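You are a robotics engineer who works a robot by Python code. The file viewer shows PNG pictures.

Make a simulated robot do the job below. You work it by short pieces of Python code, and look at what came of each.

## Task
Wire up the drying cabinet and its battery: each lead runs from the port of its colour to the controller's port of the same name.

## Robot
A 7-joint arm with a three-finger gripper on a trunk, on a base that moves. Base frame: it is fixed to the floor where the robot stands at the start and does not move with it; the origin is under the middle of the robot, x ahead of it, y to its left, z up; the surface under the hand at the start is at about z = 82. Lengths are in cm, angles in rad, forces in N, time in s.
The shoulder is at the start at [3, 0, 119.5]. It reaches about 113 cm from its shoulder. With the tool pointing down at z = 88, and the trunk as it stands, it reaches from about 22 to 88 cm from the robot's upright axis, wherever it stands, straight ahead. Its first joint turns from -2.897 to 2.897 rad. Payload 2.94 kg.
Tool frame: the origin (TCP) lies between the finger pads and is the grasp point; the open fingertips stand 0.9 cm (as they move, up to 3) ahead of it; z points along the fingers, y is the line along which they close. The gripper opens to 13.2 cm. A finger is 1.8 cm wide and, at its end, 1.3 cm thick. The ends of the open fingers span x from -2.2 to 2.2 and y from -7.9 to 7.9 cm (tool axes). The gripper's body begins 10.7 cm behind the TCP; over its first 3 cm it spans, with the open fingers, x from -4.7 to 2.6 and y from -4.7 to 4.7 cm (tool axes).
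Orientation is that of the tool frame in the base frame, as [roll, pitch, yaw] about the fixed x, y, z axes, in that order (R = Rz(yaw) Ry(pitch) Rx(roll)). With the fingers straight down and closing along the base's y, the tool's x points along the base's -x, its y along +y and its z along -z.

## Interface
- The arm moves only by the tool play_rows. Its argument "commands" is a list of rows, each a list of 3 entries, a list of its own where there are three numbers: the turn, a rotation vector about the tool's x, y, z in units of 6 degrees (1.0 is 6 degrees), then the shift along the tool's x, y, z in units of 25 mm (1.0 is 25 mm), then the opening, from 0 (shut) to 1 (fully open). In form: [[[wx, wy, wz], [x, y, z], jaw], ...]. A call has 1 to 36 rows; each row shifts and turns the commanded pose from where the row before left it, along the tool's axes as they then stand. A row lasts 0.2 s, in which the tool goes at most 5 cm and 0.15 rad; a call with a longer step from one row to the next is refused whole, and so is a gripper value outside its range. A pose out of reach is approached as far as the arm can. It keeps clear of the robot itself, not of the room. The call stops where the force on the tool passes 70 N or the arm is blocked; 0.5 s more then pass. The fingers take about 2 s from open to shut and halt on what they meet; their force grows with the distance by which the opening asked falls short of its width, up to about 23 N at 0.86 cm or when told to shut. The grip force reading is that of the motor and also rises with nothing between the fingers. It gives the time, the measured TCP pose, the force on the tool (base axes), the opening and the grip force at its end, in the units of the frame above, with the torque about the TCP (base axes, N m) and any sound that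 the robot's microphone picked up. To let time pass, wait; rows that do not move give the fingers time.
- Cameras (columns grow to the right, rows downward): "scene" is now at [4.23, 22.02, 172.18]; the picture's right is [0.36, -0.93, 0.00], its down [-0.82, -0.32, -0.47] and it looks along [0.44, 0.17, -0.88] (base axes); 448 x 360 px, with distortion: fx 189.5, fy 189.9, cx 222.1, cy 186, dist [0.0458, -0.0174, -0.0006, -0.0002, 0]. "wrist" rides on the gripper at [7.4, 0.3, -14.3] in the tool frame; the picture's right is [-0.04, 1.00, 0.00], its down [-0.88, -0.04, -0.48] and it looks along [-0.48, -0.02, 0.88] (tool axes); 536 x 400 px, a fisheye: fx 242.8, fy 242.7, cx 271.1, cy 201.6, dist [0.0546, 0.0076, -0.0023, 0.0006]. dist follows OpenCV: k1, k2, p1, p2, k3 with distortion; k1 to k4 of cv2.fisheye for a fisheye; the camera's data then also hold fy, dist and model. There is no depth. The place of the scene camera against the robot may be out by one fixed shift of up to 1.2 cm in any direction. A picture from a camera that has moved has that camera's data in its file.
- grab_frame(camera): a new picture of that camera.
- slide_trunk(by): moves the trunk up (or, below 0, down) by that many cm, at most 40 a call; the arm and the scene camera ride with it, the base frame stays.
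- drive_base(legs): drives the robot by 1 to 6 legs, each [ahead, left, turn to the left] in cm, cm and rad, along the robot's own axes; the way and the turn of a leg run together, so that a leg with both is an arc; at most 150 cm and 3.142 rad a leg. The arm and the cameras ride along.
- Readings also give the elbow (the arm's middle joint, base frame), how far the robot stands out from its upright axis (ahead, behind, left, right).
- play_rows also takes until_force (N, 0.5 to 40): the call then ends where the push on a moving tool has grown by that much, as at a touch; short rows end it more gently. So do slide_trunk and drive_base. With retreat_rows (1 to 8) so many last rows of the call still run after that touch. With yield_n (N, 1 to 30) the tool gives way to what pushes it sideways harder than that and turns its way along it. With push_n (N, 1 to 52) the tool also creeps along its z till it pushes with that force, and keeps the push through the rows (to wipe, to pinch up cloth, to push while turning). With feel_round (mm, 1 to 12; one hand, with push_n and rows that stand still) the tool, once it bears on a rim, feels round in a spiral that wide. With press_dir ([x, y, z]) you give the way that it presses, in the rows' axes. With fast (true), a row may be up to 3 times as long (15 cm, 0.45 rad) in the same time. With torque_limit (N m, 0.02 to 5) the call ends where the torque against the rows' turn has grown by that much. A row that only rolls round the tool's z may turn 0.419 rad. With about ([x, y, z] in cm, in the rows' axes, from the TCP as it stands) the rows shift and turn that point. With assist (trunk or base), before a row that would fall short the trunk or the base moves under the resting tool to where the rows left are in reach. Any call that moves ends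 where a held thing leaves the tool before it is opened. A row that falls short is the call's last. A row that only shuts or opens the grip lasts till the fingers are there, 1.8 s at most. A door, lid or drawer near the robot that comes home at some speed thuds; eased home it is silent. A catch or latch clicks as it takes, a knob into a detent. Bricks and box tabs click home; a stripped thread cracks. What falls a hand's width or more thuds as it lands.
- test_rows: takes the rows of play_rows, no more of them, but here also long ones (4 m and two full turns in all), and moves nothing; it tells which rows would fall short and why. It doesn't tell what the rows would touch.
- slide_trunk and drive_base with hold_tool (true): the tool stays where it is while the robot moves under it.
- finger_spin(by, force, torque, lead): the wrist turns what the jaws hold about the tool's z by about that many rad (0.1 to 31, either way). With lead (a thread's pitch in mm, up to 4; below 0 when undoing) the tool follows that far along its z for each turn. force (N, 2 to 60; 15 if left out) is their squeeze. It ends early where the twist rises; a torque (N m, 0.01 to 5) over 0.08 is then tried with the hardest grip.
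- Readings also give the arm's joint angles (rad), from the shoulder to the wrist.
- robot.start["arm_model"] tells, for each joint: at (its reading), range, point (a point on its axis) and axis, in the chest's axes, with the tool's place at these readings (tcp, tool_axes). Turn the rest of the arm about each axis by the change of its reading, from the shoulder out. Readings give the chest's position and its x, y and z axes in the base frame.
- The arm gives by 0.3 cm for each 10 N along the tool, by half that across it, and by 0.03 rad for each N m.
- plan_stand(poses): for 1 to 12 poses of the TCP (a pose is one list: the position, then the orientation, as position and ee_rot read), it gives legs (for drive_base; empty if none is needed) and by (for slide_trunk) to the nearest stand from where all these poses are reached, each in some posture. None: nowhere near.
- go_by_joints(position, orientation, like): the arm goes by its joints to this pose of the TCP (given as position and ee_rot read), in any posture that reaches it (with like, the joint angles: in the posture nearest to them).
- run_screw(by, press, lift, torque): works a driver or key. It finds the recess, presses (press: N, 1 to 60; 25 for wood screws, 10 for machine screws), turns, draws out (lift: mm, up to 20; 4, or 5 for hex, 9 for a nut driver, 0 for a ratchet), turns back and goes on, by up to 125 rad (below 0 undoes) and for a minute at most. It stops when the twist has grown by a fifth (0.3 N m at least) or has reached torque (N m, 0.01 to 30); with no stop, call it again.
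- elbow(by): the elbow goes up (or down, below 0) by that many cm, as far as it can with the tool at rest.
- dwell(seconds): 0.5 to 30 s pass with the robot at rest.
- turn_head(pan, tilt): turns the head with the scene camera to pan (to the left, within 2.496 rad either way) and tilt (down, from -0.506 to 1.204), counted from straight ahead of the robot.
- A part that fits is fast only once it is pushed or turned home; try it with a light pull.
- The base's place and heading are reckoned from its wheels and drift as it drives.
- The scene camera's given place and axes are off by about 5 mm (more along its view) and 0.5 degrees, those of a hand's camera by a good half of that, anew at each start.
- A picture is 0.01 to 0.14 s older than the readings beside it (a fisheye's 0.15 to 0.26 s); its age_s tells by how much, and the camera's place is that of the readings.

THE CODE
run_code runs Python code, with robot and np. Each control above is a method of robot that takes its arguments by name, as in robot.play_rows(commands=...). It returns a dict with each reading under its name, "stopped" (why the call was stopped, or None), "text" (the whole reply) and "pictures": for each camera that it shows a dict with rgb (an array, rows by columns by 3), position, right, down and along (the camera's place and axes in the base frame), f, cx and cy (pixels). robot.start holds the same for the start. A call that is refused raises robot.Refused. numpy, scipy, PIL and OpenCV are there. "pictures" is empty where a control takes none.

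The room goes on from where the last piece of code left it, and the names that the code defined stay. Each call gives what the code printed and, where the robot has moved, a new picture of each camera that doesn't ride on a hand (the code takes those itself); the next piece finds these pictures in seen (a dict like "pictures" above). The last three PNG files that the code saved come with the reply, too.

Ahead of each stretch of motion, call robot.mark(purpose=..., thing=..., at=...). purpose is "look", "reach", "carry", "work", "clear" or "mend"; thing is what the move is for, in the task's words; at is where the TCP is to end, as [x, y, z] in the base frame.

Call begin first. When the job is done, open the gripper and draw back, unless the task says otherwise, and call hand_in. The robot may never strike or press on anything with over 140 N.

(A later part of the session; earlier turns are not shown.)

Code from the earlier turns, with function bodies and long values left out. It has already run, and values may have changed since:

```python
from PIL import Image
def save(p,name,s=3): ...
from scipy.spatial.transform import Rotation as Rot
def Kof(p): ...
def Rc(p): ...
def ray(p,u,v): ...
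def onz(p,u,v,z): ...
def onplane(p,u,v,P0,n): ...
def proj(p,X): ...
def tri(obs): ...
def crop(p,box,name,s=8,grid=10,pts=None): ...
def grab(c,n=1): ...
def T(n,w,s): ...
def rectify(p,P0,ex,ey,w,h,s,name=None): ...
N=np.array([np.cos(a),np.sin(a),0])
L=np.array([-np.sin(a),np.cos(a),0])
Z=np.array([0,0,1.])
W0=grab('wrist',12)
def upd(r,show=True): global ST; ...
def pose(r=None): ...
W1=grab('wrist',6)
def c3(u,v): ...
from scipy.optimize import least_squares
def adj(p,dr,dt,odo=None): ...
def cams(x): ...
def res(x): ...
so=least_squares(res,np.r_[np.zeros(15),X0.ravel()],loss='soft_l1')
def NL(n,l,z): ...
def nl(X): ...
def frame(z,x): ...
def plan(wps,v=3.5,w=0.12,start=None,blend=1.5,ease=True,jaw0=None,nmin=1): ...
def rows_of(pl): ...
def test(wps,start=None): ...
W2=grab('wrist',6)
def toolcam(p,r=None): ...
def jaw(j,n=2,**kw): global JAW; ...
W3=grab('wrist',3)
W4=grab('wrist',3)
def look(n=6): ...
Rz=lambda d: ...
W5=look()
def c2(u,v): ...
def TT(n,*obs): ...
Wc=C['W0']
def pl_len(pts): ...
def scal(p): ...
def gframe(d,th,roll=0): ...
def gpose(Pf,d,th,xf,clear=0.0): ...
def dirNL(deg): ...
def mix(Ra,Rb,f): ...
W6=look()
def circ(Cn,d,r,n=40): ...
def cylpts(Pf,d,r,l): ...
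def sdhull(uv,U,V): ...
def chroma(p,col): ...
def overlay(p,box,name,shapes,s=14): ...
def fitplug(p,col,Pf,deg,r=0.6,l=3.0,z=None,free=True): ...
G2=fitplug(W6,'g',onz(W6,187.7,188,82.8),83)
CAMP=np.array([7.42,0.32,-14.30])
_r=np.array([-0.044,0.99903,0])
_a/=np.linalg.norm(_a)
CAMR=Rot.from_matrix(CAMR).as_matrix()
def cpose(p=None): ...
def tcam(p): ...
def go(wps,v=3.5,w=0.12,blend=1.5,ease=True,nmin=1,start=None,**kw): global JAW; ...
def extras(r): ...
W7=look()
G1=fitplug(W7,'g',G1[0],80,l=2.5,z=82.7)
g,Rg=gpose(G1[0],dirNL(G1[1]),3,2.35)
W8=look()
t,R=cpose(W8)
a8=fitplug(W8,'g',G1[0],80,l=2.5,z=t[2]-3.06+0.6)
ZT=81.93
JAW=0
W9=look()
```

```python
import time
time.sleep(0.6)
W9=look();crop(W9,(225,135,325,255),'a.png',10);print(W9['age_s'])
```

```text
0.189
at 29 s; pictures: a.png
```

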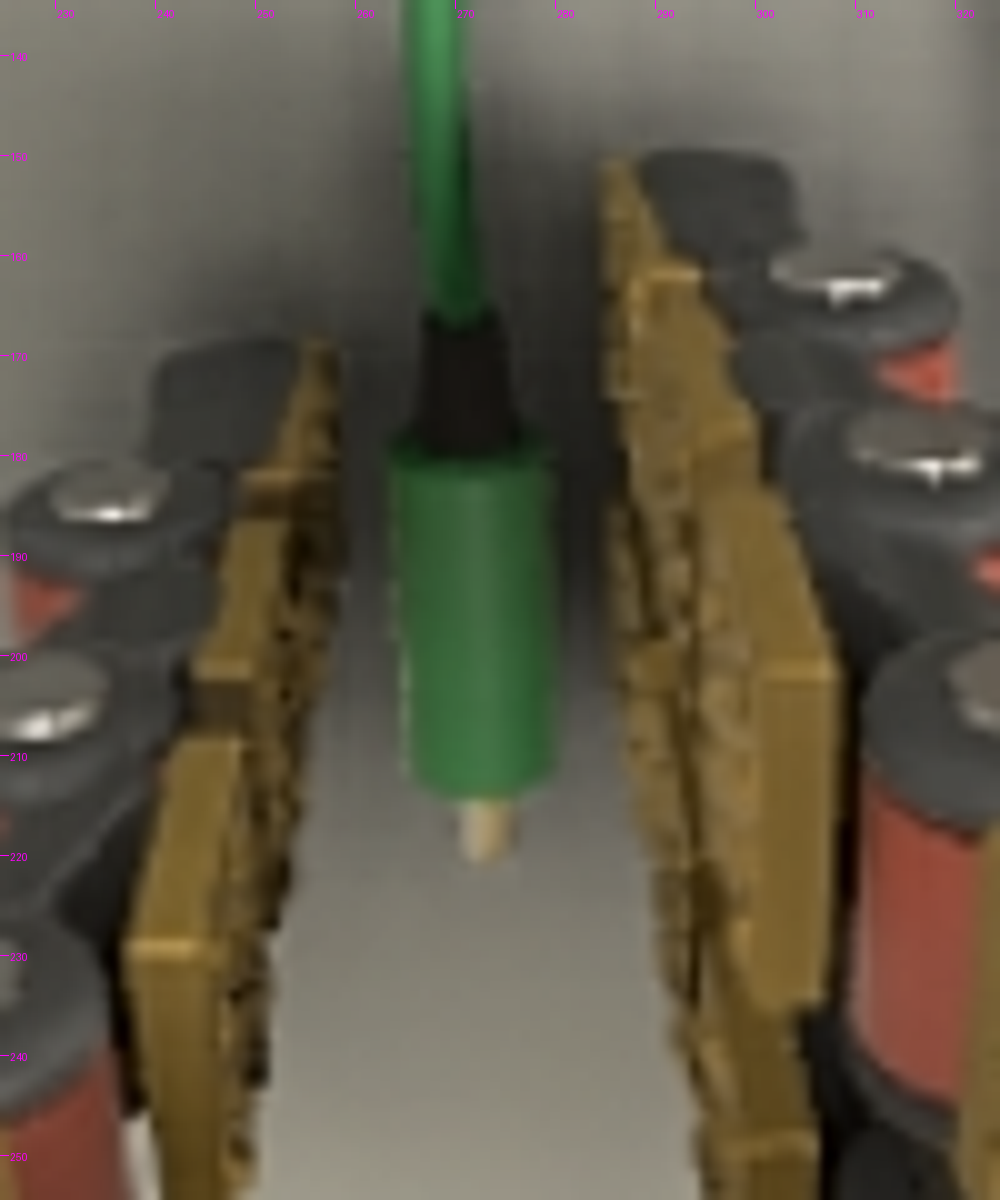

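```python
r=upd(robot.dwell(seconds=0.5))
W9=look();crop(W9,(225,135,325,255),'a.png',10);print(W9['age_s'])
```

```text
t 29.6 pos [62.52, 37.84, 84.92] rot [-3.137, 0.055, -1.62] F [0.0, -0.2, 0.2] T [-0.01, 0.01, 0.0] open 1.22 gf 22.7 stop None
0.197
at 30 s; pictures: scene, a.png
```

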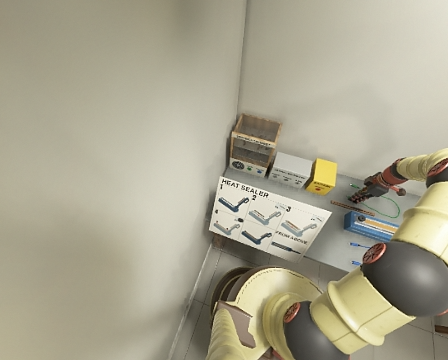

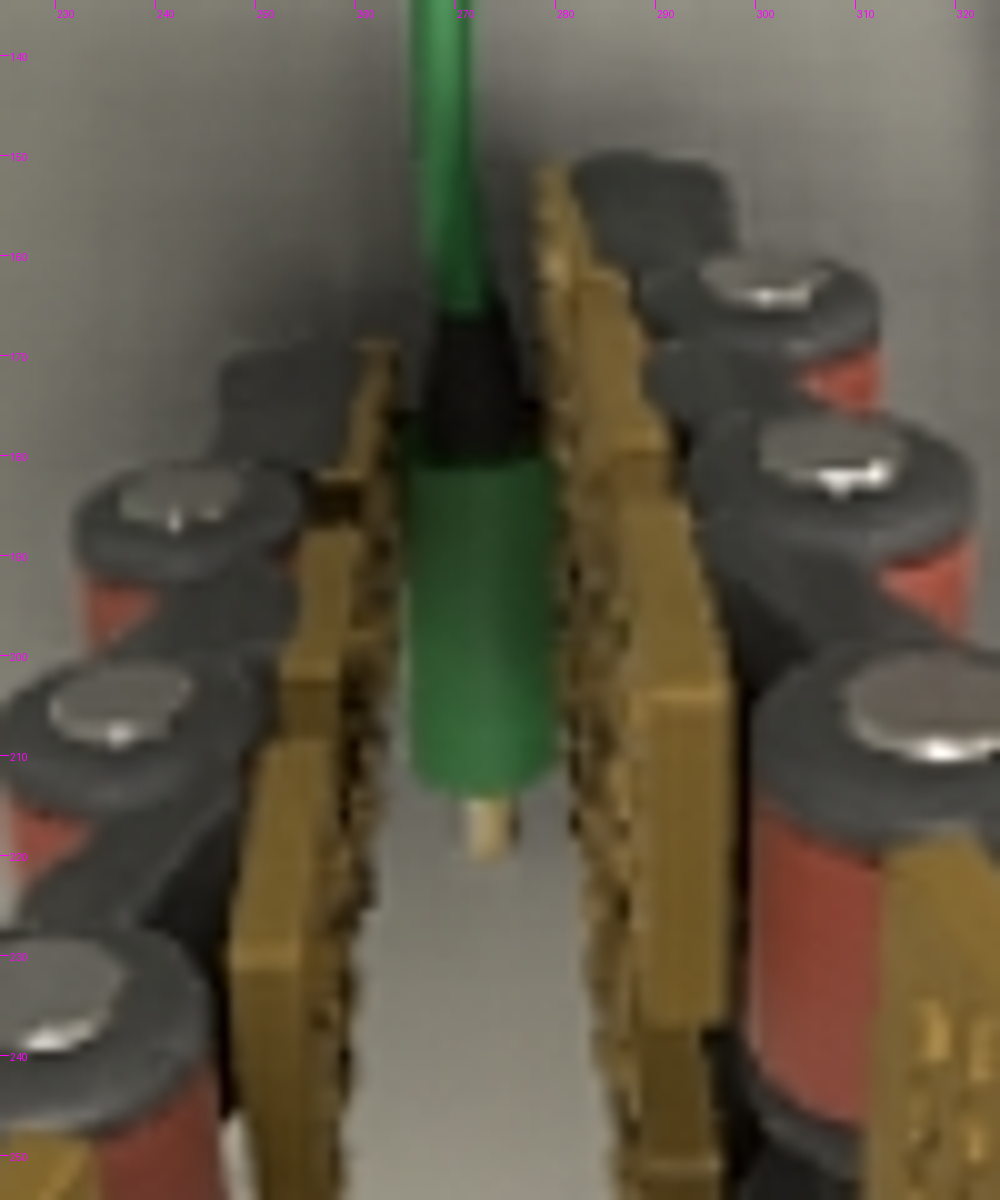

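```python
def go(wps,v=3.5,w=0.12,blend=1.5,ease=True,nmin=1,start=None,still=2,**kw):
    global JAW
    pl=plan(wps,v,w,start=start or cpose(),blend=blend,ease=ease,nmin=nmin);rows=rows_of(pl)
    rows+=[[[0,0,0],[0,0,0],rows[-1][2]]]*still
    for i in range(0,len(rows),36):
        r=upd(robot.play_rows(commands=rows[i:i+36],**kw));JAW=rows[min(i+35,len(rows)-1)][2]
        if r['stopped']: break
    p,R=cpose();q,Q,_=pl[1][-1]
    print('  rows',len(rows),'NL',nl(p),'err',nl(p-q),'deg',nl(np.degrees(Rot.from_matrix(R@Q.T).as_rotvec())),'reading-cam',nl(pose()[0]-p),'F(NL)',nl(r.get('mean force',r['wrist_force'])))
    extras(r)
    return r
t,R=cpose(W9);Ri=gframe(N,3)
pre=NL(57.6,58.9,88.9)
robot.mark(purpose='carry',thing='green lead, to the controller FAN port',at=NL(60.6,58.9,88.9).tolist())
r=go([(t+Z*4,R,None),(NL(63,36,96.5),mix(R,Ri,.2),None),(NL(57,46,96),mix(R,Ri,.55),None),(NL(56.5,57,90),Ri,None),(pre,Ri,None)],v=2.8,w=0.11,blend=1.2)
W10=look(8);save(W10,'w.png',3);crop(W10,(215,160,375,300),'a.png',9)
```

```text
t 34.8 pos [50.6, 65.29, 89.19] rot [3.139, 0.048, -3.028] F [0.2, 0.4, -0.6] T [-0.01, -0.02, 0.0] open 1.22 gf 23.1 stop None
  rows 21 NL [57.85 58.83 89.11] err [ 0.25 -0.07  0.21] deg [ 0.24  0.27 -0.09] reading-cam [-0.08  0.21  0.08] F(NL) [ 0.01  0.01 -0.2 ]
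   ['mean force: [0.01, 0.01, -0.2]']
at 35 s; pictures: scene, w.png, a.png
```

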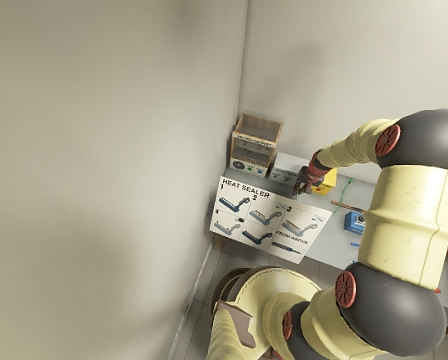

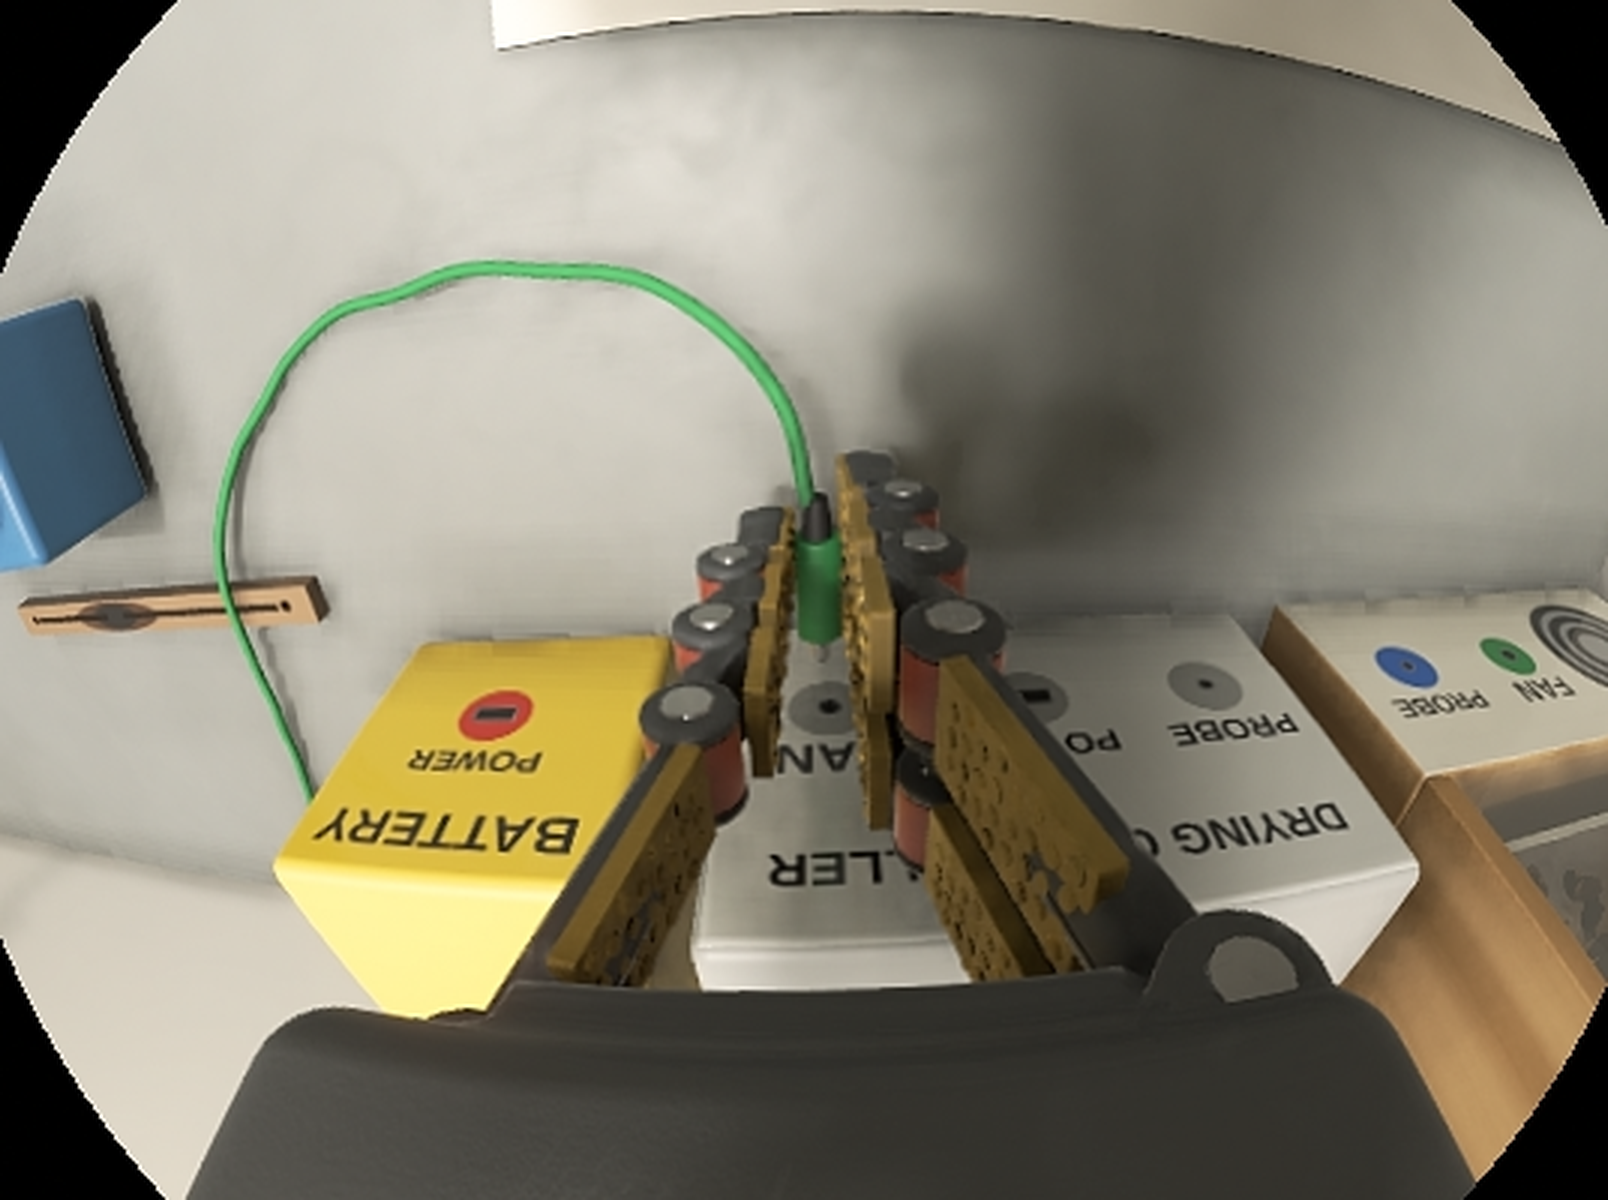

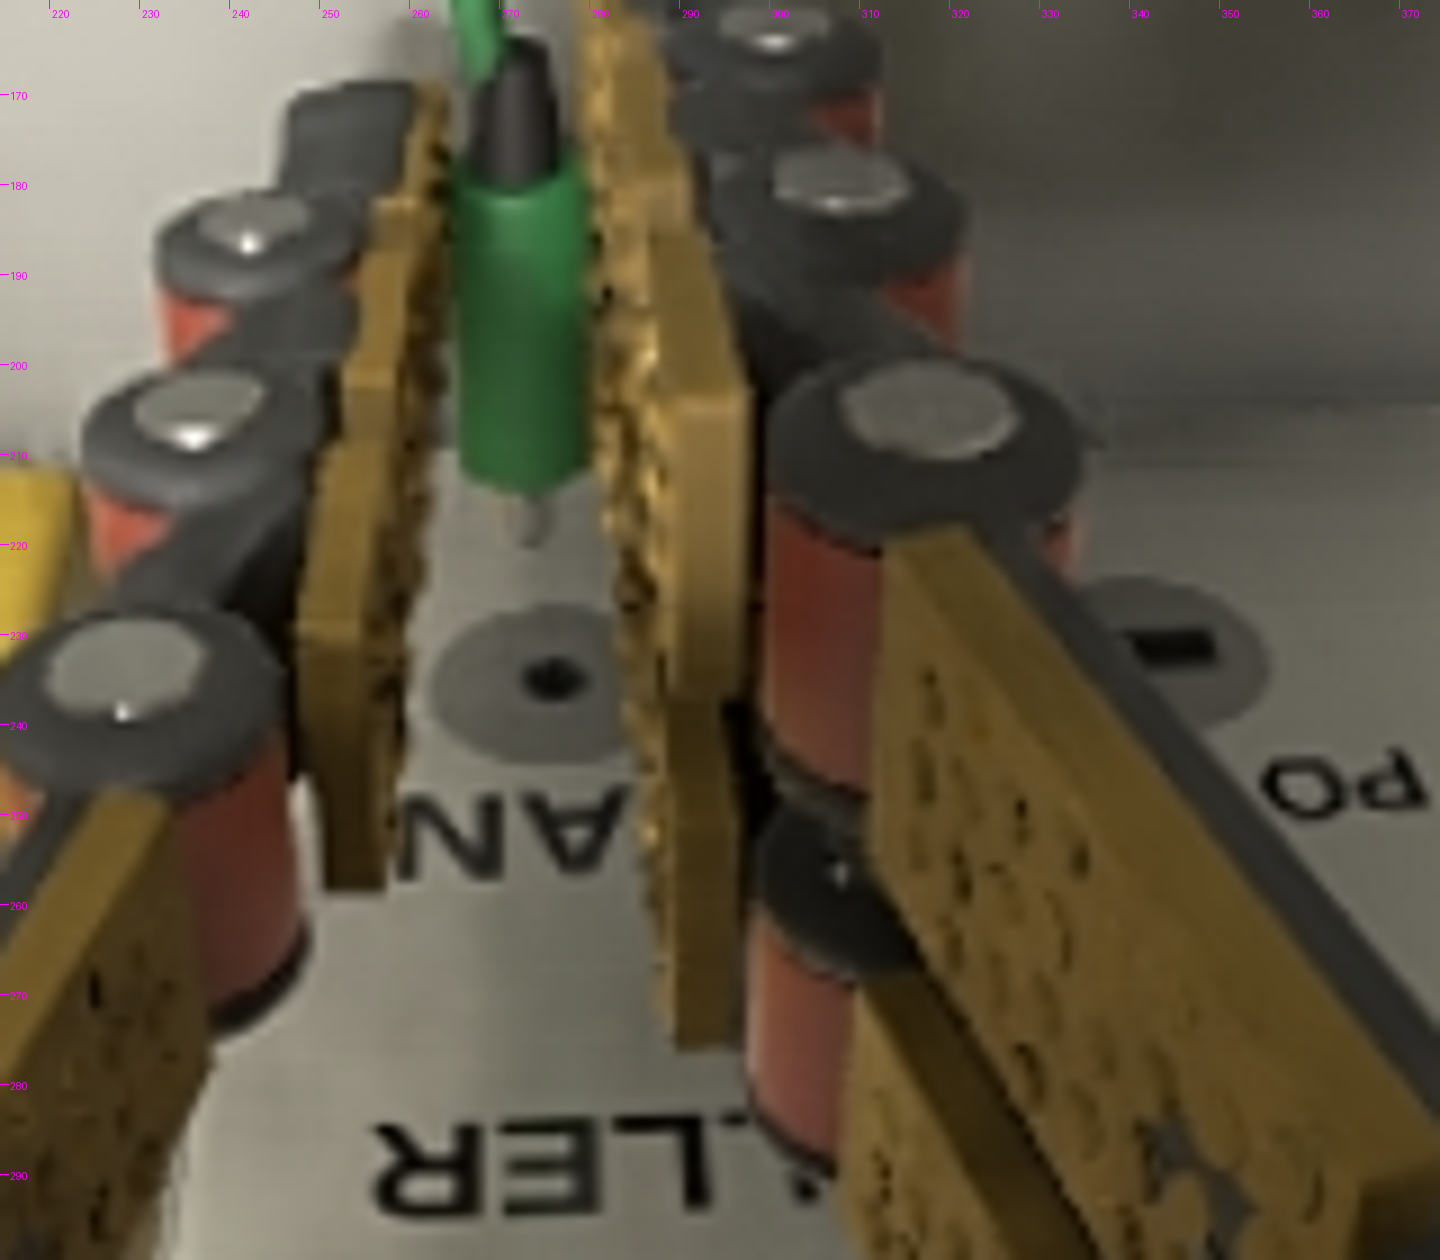

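```python
def hole(p,u,v,ru=5,rv=4):
    for it in range(3):
        U,V=np.meshgrid(np.arange(int(u)-ru-2,int(u)+ru+4),np.arange(int(v)-rv-2,int(v)+rv+4))
        gI=p['rgb'].astype(float).max(-1)[V,U];m=((U-u)/ru)**2+((V-v)/rv)**2
        bg=np.median(gI[(m>0.8)&(m<1.5)]);w=np.clip(bg*0.9-gI,0,None)*(m<1)
        u=(w*U).sum()/w.sum();v=(w*V).sum()/w.sum()
    return u,v
H10=dict(cFAN=hole(W10,276,235),cPROBE=hole(W10,*c3(1205,684)),blue=hole(W10,*c3(1408,666),4,3),green=hole(W10,*c3(1508,655),4,3),red=hole(W10,*c3(495,714),9,5))
H5=dict(cPROBE=hole(W5,*c2(42,356.5),3,3),blue=hole(W5,*c2(94.5,470.5),2,3),green=hole(W5,*c2(130,534),2,3))
print(H10,H5)
for k in H5: TT(k,(W5,*H5[k]),(W10,*H10[k]))
TT('cab BFR',(W5,*c2(90,406)),(W10,*c3(1275,604)))
TT('cab panel TR',(W5,*c2(52,470)),(W10,*c3(1425,777)))
TT('red',(W3,*c2(142,100)),(W10,*H10['red']))
TT('cFAN',(Wc,447.5,175.7),(W10,*H10['cFAN']))
for z in (86.2,86.45,86.7):
    print(z,{k:nl(onz(W10,*v,z)).round(2).tolist() for k,v in H10.items()})
for n,uv in [('ctrl',(1100,617)),('ctrl',(1230,614)),('cab',(1275,604)),('cab',(1580,589)),('batt',(425,644)),('batt',(660,636))]: print(n,nl(onz(W10,*c3(*uv),ZT)))
_=rectify(W10,NL(63.5,92,96),-L,-Z,50,15,32,'b.png')
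crop(W10,(145,222,185,254),'a.png',24)
t,R=cpose(W10)
PF=np.array([-2.52,0.03,2.57]);PD=np.array([-np.cos(np.radians(3)),0,np.sin(np.radians(3))])
overlay(tcam(W10),(250,165,300,250),'c.png',[cylpts(PF,PD,.6,2.75),cylpts(PF+PD*.9,PD,.25,.9)],13)
print('tip',nl(t+R@(PF+PD*.9)))
```

```text
{'cFAN': (np.float64(276.16660133281067), np.float64(235.13077224617797)), 'cPROBE': (np.float64(401.3444292148032), np.float64(227.60505188956333)), 'blue': (np.float64(468.7924107142857), np.float64(221.44419642857144)), 'green': (np.float64(502.4006622516556), np.float64(217.841059602649)), 'red': (np.float64(164.68243830378867), np.float64(237.46094021550226))} {'cPROBE': (np.float64(20.802433786685754), np.float64(178.05654974946313)), 'blue': (np.float64(47.11307420494699), np.float64(235.0459363957597)), 'green': (np.float64(64.83931947069942), np.float64(266.45746691871454))}
cPROBE [63.07 70.54 86.86] [ 1.3  0.1 -0.8  1.6]
blue [62.96 78.83 86.98] [ 1.  -0.1 -0.5  1.2]
green [62.93 84.32 87.01] [ 0.8 -0.2 -0.4  1. ]
cab BFR [63.21 75.86 82.41] [ 1.4 -0.1 -0.6  1.7]
cab panel TR [63.14 75.87 91.78] [ 0.6  0.  -0.4  0.7]
red [63.38 48.56 86.25] [ 0.1 -0.5  0.5  0.2]
cFAN [62.75 59.01 86.84] [ 0.2  0.5 -0.4 -1.3]
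86.2 {'cFAN': [63.42, 59.04, 86.2], 'cPROBE': [63.44, 71.05, 86.2], 'blue': [63.45, 79.79, 86.2], 'green': [63.46, 85.58, 86.2], 'red': [63.39, 48.48, 86.2]}
86.45 {'cFAN': [63.22, 59.04, 86.45], 'cPROBE': [63.23, 70.87, 86.45], 'blue': [63.24, 79.48, 86.45], 'green': [63.26, 85.19, 86.45], 'red': [63.19, 48.64, 86.45]}
86.7 {'cFAN': [63.02, 59.04, 86.7], 'cPROBE': [63.03, 70.69, 86.7], 'blue': [63.04, 79.17, 86.7], 'green': [63.05, 84.8, 86.7], 'red': [62.99, 48.8, 86.7]}
ctrl [63.47 68.86 81.93]
ctrl [63.63 74.3  81.93]
cab [63.29 76.27 81.93]
cab [63.38 96.08 81.93]
batt [63.46 43.81 81.93]
batt [63.47 53.18 81.93]
tip [61.38 58.86 86.66]
at 35 s; pictures: b.png, a.png, c.png
```

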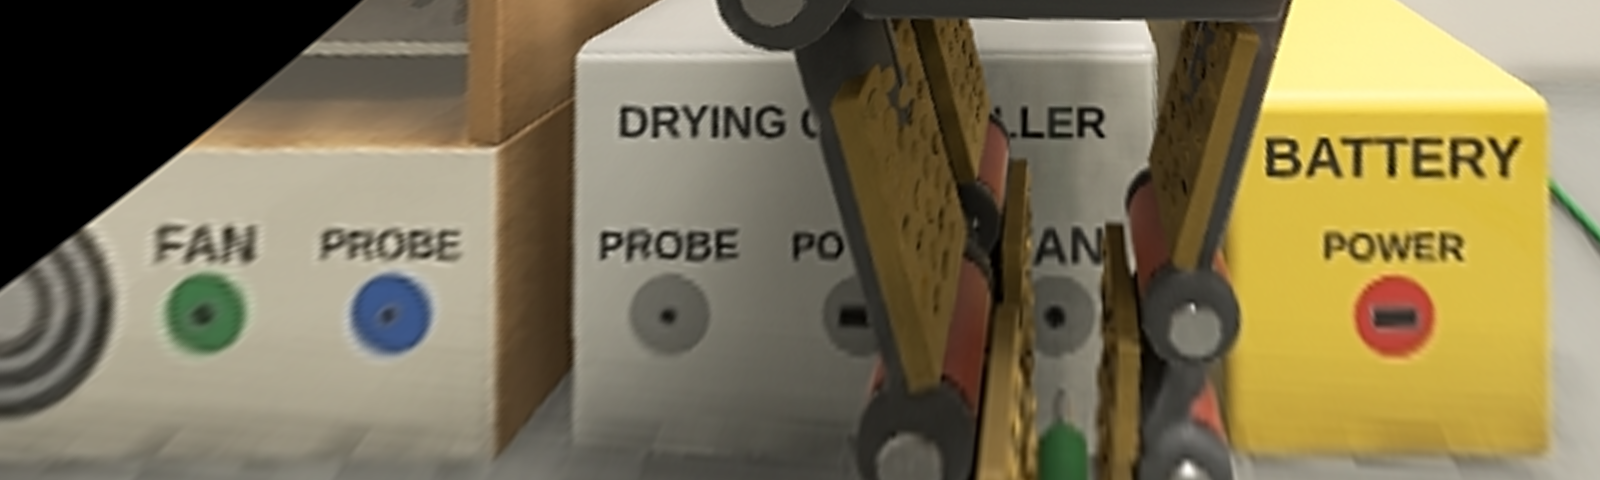

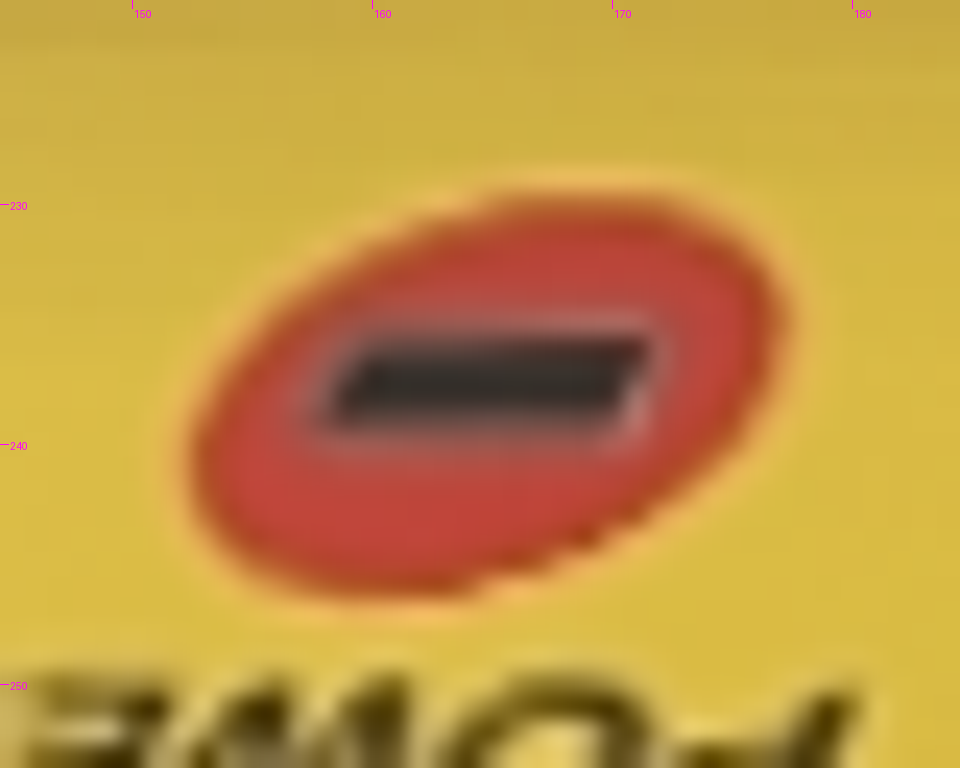

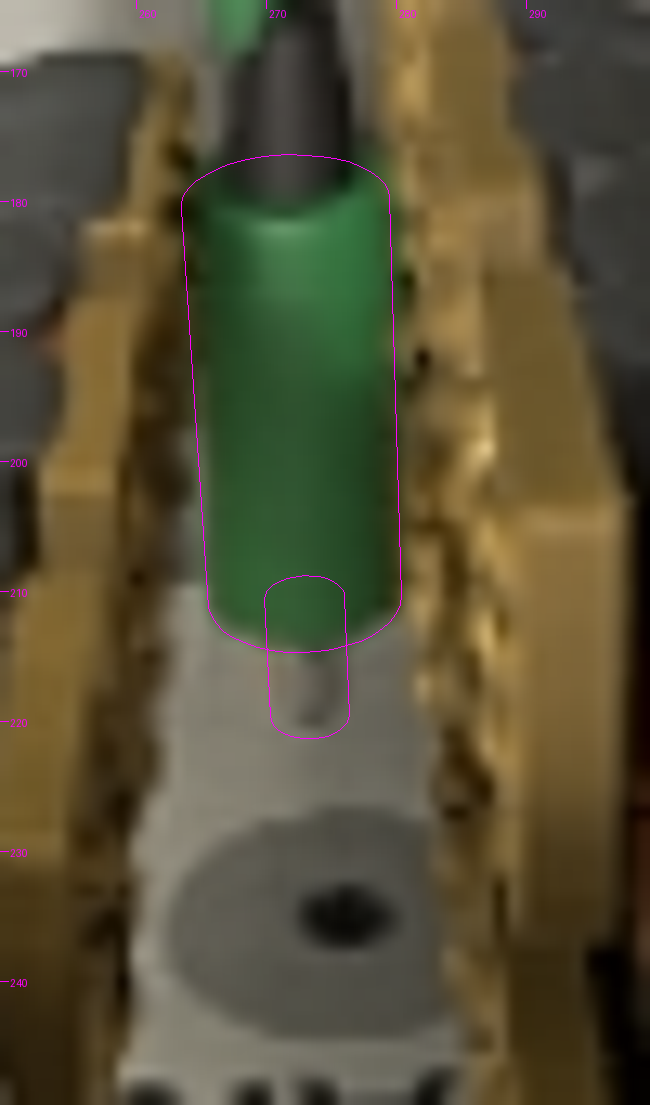

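```python
Tq=tcam(W1)
pts=proj(Tq,[[x,6.6,0.9] for x in (2.2,.4,-.4,-2.2)]+[[x,-6.6,0.9] for x in (.9,-.9)]);print(pts)
crop(W1,(350,148,410,240),'a.png',13,pts=pts,grid=5);crop(W1,(150,175,195,230),'b.png',16,pts=pts,grid=5)
```

```text
[[366.38 159.28]
 [363.48 183.25]
 [362.12 193.28]
 [358.99 214.41]
 [178.34 184.3 ]
 [183.42 206.22]]
at 35 s; pictures: a.png, b.png
```

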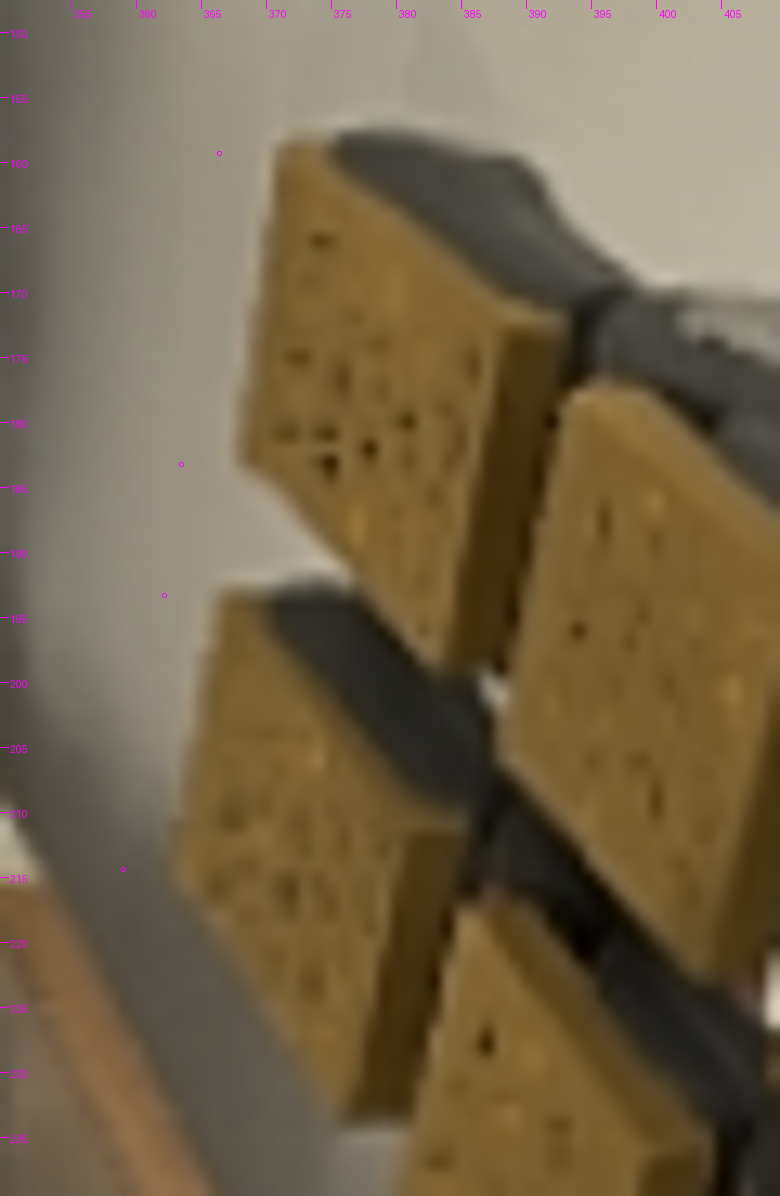

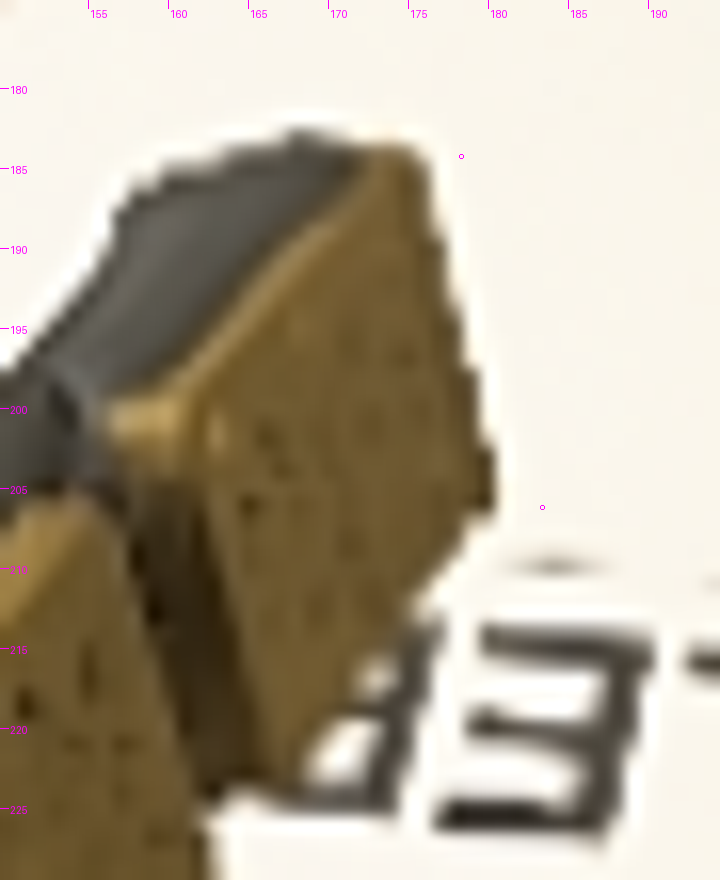

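```python
FO=[((370.8,158.3),2.2,1,13.19,0),((367.6,183),.4,1,13.19,0),((366.3,192.8),-.4,1,13.19,0),((362.6,214.6),-2.2,1,13.19,0),((175.8,183.8),.9,-1,13.19,0),((180.8,206.5),-.9,-1,13.19,0),
((297.4,149.5),2.2,1,3.8,1),((297.3,182.5),-.4,1,3.8,1),((246.5,168.4),.9,-1,3.8,1),((285.6,150.2),2.2,1,2.17,2),((257,168.8),.9,-1,2.17,2)]
V=dict(W1=W1,W2=W2,W3=W3,W4=W4,W5=W5,W6=W6,W10=W10,W0=adj(W0,np.zeros(3),np.zeros(3),so.x[12:15]))
OB2={'cPROBE':dict(W5=H5['cPROBE'],W10=H10['cPROBE'],W0=(482.3,170.7)),'blue':dict(W5=H5['blue'],W10=H10['blue'],W0=(504,168)),'green':dict(W5=H5['green'],W10=H10['green'],W4=c2(346,545)),
'red':dict(W3=c2(142,100),W4=c2(151,104),W10=H10['red']),'cFAN':dict(W0=(447.5,175.7),W10=H10['cFAN']),
'cabBFR':dict(W5=c2(90,406),W10=c3(1275,604),W3=c2(299,455)),'cabPTR':dict(W5=c2(52,470),W10=c3(1425,777),W0=(509,177.3)),
'cabBFL':dict(W5=c2(198,599),W1=(341.5,195)),
'cardTL':dict(W1=c3(957,735),W2=c3(829,902)),'cardTR':dict(W0=(469.3,163.5),W1=c3(117,638)),'cardBR':dict(W0=(393.3,49.3),W1=c3(338,274)),
'footBR':dict(W0=(383,139),W2=c3(492,33)),'web':dict(W0=(415.7,136.7),W2=c3(523,172),W3=c2(298,109)),
'blue1':dict(W0=(305.3,52.7),W1=c3(171,320)),'blue2':dict(W0=(316,92.7),W1=c3(203,408)),
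'foot2':dict(W6=c3(1305,816),W10=c3(498,50)),'knob':dict(W0=(339,148),W6=c3(1426,579)),'g1':dict(W0=(334.8,196),W6=(268.8,172.8)),'g2':dict(W0=(330.7,224.6),W6=(184.8,174.7))}
nm=list(OB2);vk=list(V)
X0=np.array([tri([(V[k],*v) for k,v in OB2[n].items()])[0] for n in nm])
def res2(x):
    r=[];Tq=adj(tcam(W1),x[:3],x[3:6])
    for uv,xx,sg,op,i in FO: r+=list((proj(Tq,[xx,sg*(op/2+x[6]),x[7+i]])[0]-uv)/0.4)
    r+=list(x[:3]/0.005)+list(x[3:6]/np.array([.2,.2,.4]))+[(x[6]-.03)/.06,(x[7]-.9)/.06,(x[8]-3)/.06,(x[9]-x[8]+.06)/.04]
    e=x[10:10+6*len(vk)].reshape(-1,6);Cs={}
    for k,ei in zip(vk,e):
        Cs[k]=adj(V[k],x[:3]+ei[:3],x[3:6]+ei[3:]);f=4 if k=='W0' else 1;r+=list(ei[:3]/.002/f)+list(ei[3:]/.1/f)
    for n,Xi in zip(nm,x[10+6*len(vk):].reshape(-1,3)):
        for k,v in OB2[n].items(): r+=list((proj(Cs[k],Xi)[0]-v)/0.4)
    return np.array(r)
s2=least_squares(res2,np.r_[np.zeros(7),.9,3,2.95,np.zeros(6*len(vk)),X0.ravel()],loss='soft_l1')
print(np.round(s2.x[:10],4).tolist(),s2.fun.std())
E=dict(zip(vk,s2.x[10:10+6*len(vk)].reshape(-1,6)))
for k in vk: print(k,np.round(E[k],3).tolist())
P2=dict(zip(nm,s2.x[10+6*len(vk):].reshape(-1,3)))
for n in nm: print(n,nl(P2[n]))
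def cal(p): return adj(p,s2.x[:3],s2.x[3:6])
c10=adj(W10,s2.x[:3]+E['W10'][:3],s2.x[3:6]+E['W10'][3:])
dist=np.linalg.norm(P2['cFAN']-c10['position']);Xp=cal(W10)['position']+dist*ray(cal(W10),*H10['cFAN']);print('port in W10 pose',nl(Xp))
Tc=cal(tcam(W10))
print('front',onplane(Tc,*proj(tcam(W10),PF+[.05,0,0])[0],PF,[0,0,1]))
```

```text
[-0.0054, 0.0008, -0.0015, -0.0777, -0.07, 0.5453, 0.0051, 0.84, 3.0034, 2.9318] 0.6189060391254437
W1 [0.0, -0.0, -0.001, -0.006, 0.002, 0.01]
W2 [-0.0, -0.0, -0.0, -0.033, 0.028, -0.001]
W3 [0.001, -0.001, 0.001, -0.186, -0.106, 0.038]
W4 [0.001, 0.0, -0.001, -0.012, -0.019, -0.001]
W5 [-0.002, -0.001, -0.0, -0.012, 0.075, -0.097]
W6 [0.0, 0.002, -0.001, 0.11, -0.074, -0.092]
W10 [-0.001, 0.001, 0.0, 0.286, -0.029, -0.063]
W0 [0.001, 0.0, 0.003, 0.578, -0.089, 0.004]
cPROBE [63.21 70.9  86.4 ]
blue [63.21 79.34 86.41]
green [63.27 85.02 86.34]
red [63.24 49.05 86.35]
cFAN [63.12 59.29 86.52]
cabBFR [63.43 76.39 81.78]
cabPTR [63.37 76.27 91.29]
cabBFL [62.49 95.15 83.76]
cardTL [ 56.14  85.34 108.81]
cardTR [ 50.12  44.1  108.54]
cardBR [35.21 46.34 82.96]
footBR [54.1  43.55 82.45]
web [54.29 51.96 82.35]
blue1 [34.96 28.43 82.91]
blue2 [42.84 29.51 82.9 ]
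foot2 [44.97 51.39 82.18]
knob [52.19 31.29 91.16]
g1 [66.55 31.93 82.27]
g2 [74.54 30.67 82.21]
port in W10 pose [63.15 58.97 86.48]
front [-2.48 -0.04  2.57]
at 35 s; pictures: none, as the robot has not moved
```

```python
PF=np.array([-2.48,-0.03,2.57]);PIN=0.87
t,R=cpose(W10);tip=t+R@(PF+PD*PIN);print(nl(tip))
tg=Xp-N*0.35-Ri@(PF+PD*PIN)
r=go([(tg,Ri,None)],v=0.6)
W11=look(8);t,R=cpose(W11)
h=hole(W11,*proj(cal(W11),Xp)[0]);print(h,nl(onplane(cal(W11),*h,Xp,N)),nl(onz(cal(W11),*h,Xp[2])),'tip',nl(t+R@(PF+PD*PIN)))
def show(p,port,name='a.png',r=.25,l=2.75,box=(245,190,305,250)):
    t,R=cpose(p);w=lambda X:t+X@R.T
    overlay(cal(p),box,'o.png',[w(cylpts(PF,PD,.6,l)),w(cylpts(PF+PD*PIN,PD,r,PIN)),circ(port,N,1.2),circ(port,N,r+.03)],12)
    crop(p,box,name,12);Image.fromarray(np.hstack([np.array(Image.open(name)),np.array(Image.open('o.png'))])).save(name)
    import os;os.remove('o.png')
show(W11,Xp)
```

```text
[61.31 58.8  86.66]
t 36.2 pos [52.16, 65.66, 89.0] rot [-3.136, 0.05, -3.028] F [-0.3, -0.5, 0.5] T [-0.03, -0.01, 0.02] open 1.22 gf 22.7 stop None
  rows 7 NL [59.38 59.13 89.04] err [0.06 0.13 0.12] deg [-0.28  0.17 -0.01] reading-cam [-0.02  0.1  -0.04] F(NL) [-0.07 -0.04 -0.49]
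   ['mean force: [-0.06, -0.05, -0.49]']
(np.float64(276.9443405724148), np.float64(222.29296706457643)) [63.15 59.37 86.65] [63.28 59.36 86.48] tip [62.85 59.09 86.59]
at 36 s; pictures: scene, a.png
```

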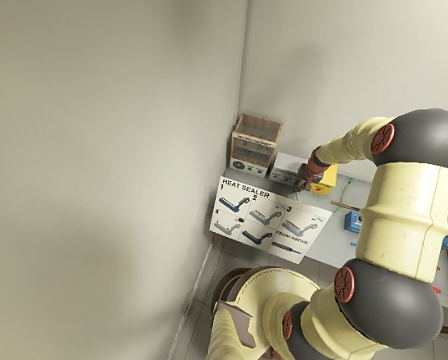

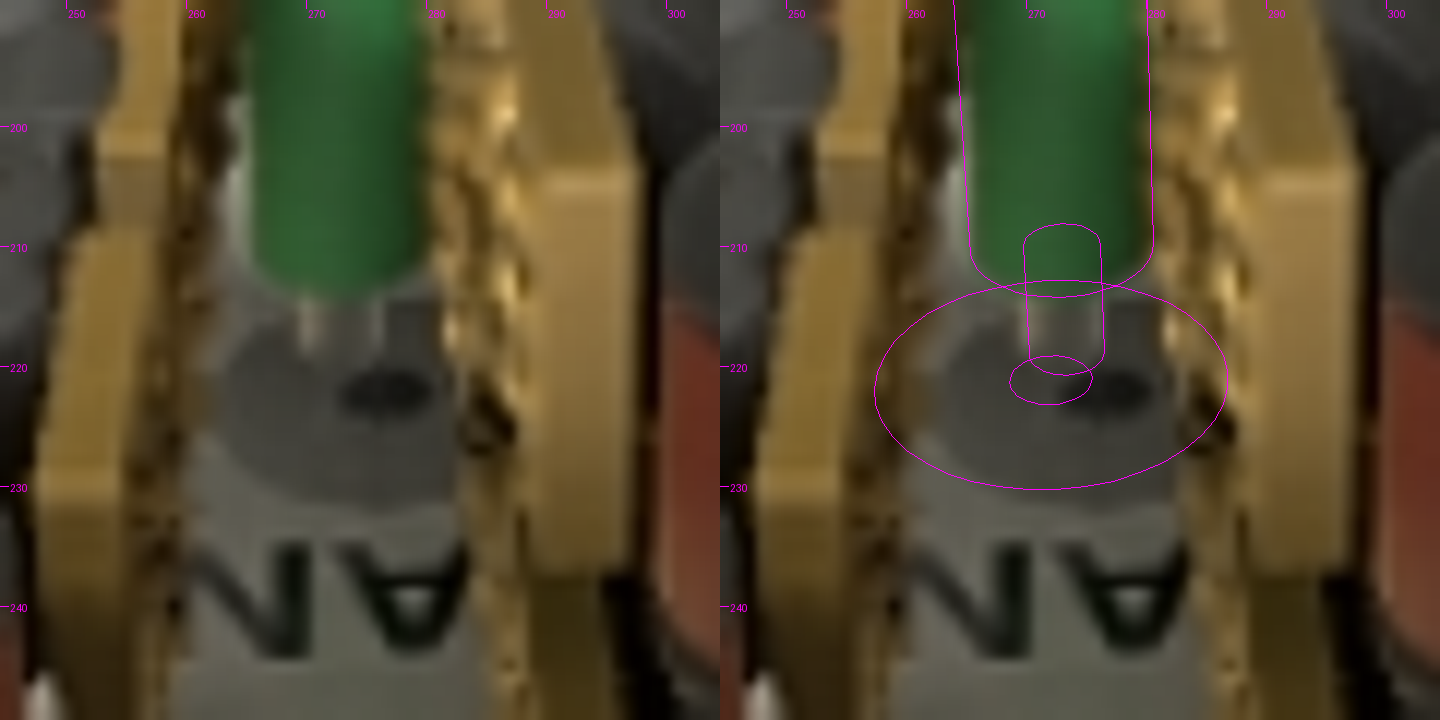

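```python
def nudge(dn,dl,dz,v=0.3,**kw):
    t,R=cpose();return go([(t+NL(dn,dl,dz),R,None)],v=v,ease=False,blend=0,**kw)
def rel(p,port,uv=None,ru=5,rv=4):
    t,R=cpose(p);h=uv or hole(p,*proj(cal(p),port)[0],ru,rv);tip=t+R@(PF+PD*PIN)
    a=onplane(cal(p),*h,port,N);b=onz(cal(p),*h,port[2]);d=ray(cal(p),*h);c=cal(p)['position']+d*(d@(port-cal(p)['position']))
    print('hole px',np.round(h,1),'port-tip: byN',nl(a-tip),'byz',nl(b-tip),'near',nl(c-tip),'port',nl(c));return c
PF[1]=-0.05
r=nudge(0.15,0.29,-0.03)
W12=look(8);Xq=rel(W12,NL(63.2,59.35,86.52));show(W12,Xq)
```

```text
t 37.1 pos [52.24, 65.9, 88.82] rot [-3.136, 0.05, -3.028] F [-0.4, -0.2, -0.2] T [0.02, 0.02, 0.03] open 1.22 gf 22.6 stop None
  rows 4 NL [59.52 59.31 88.97] err [-0.01 -0.11 -0.04] deg [-0.07 -0.03 -0.  ] reading-cam [-0.05  0.15 -0.15] F(NL) [-0.1   0.46 -0.39]
   ['mean force: [-0.15, 0.45, -0.39]']
hole px [272.6 221.6] port-tip: byN [ 0.21 -0.05  0.08] byz [ 0.27 -0.05 -0.  ] near [ 0.24 -0.05  0.03] port [63.24 59.2  86.55]
at 37 s; pictures: scene, a.png
```

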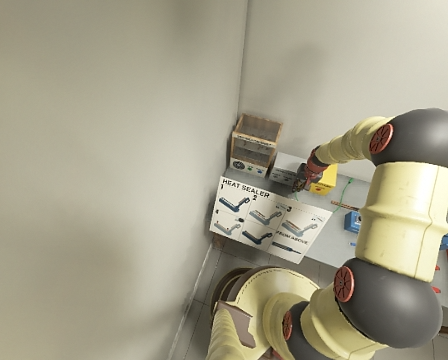

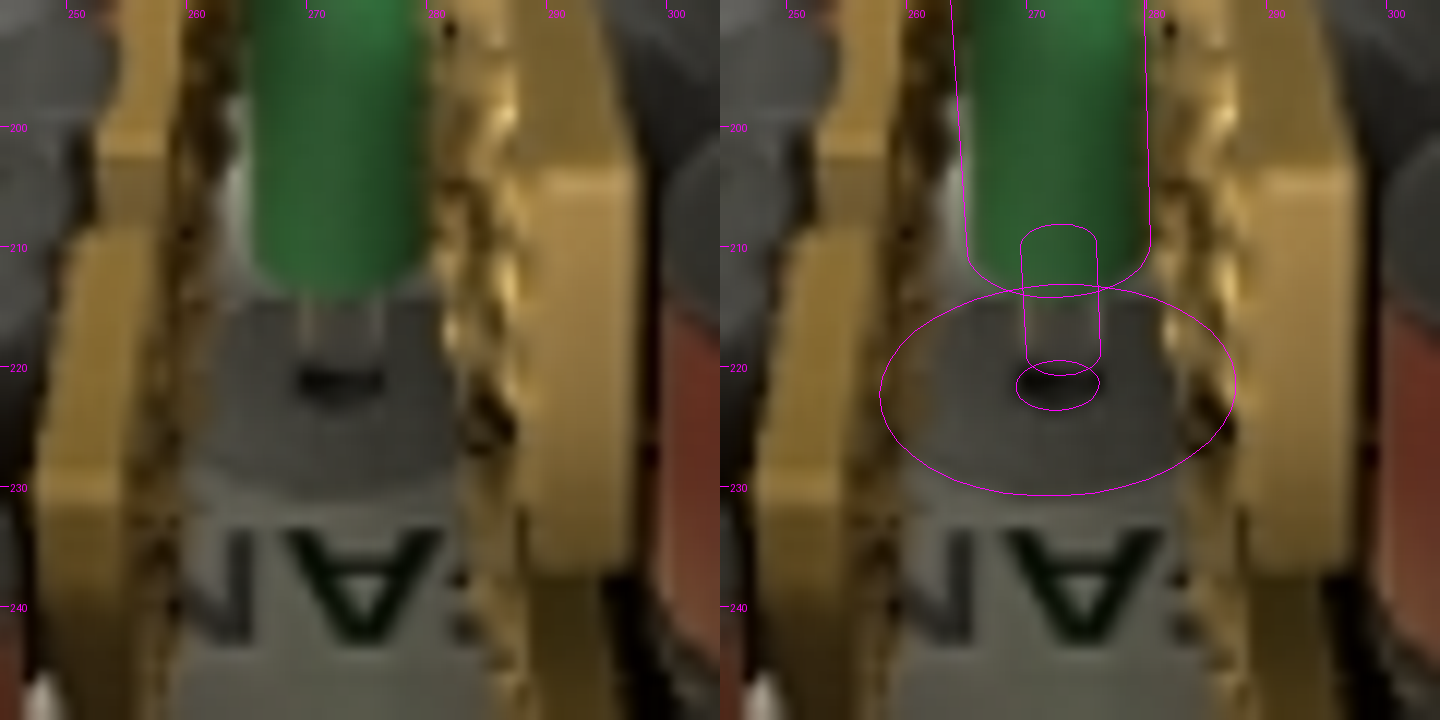

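```python
robot.mark(purpose='work',thing='green plug into the controller FAN port',at=(cpose()[0]+N*1.1).tolist())
r=nudge(1.3,-0.02,0,v=0.12,until_force=7)
W13=look(8);t,R=cpose(W13);print('tip',nl(t+R@(PF+PD*PIN)));show(W13,Xq,box=(245,165,305,250))
```

```text
t 39.5 pos [52.86, 65.84, 88.93] rot [-3.138, 0.048, -3.027] F [-1.9, 0.9, -1.0] T [0.03, 0.05, 0.05] open 1.22 gf 22.7 stop stopped in row 9: the force on the tool changed by as much as was asked; the commanded pose now lies on the row's line, as far along as the tool got
  rows 13 NL [60.14 59.25 88.91] err [-0.67 -0.04 -0.06] deg [0.08 0.16 0.06] reading-cam [-0.07  0.08  0.02] F(NL) [-1.78  1.11 -1.  ]
tip [63.61 59.19 86.45]
at 39 s; pictures: scene, a.png
```

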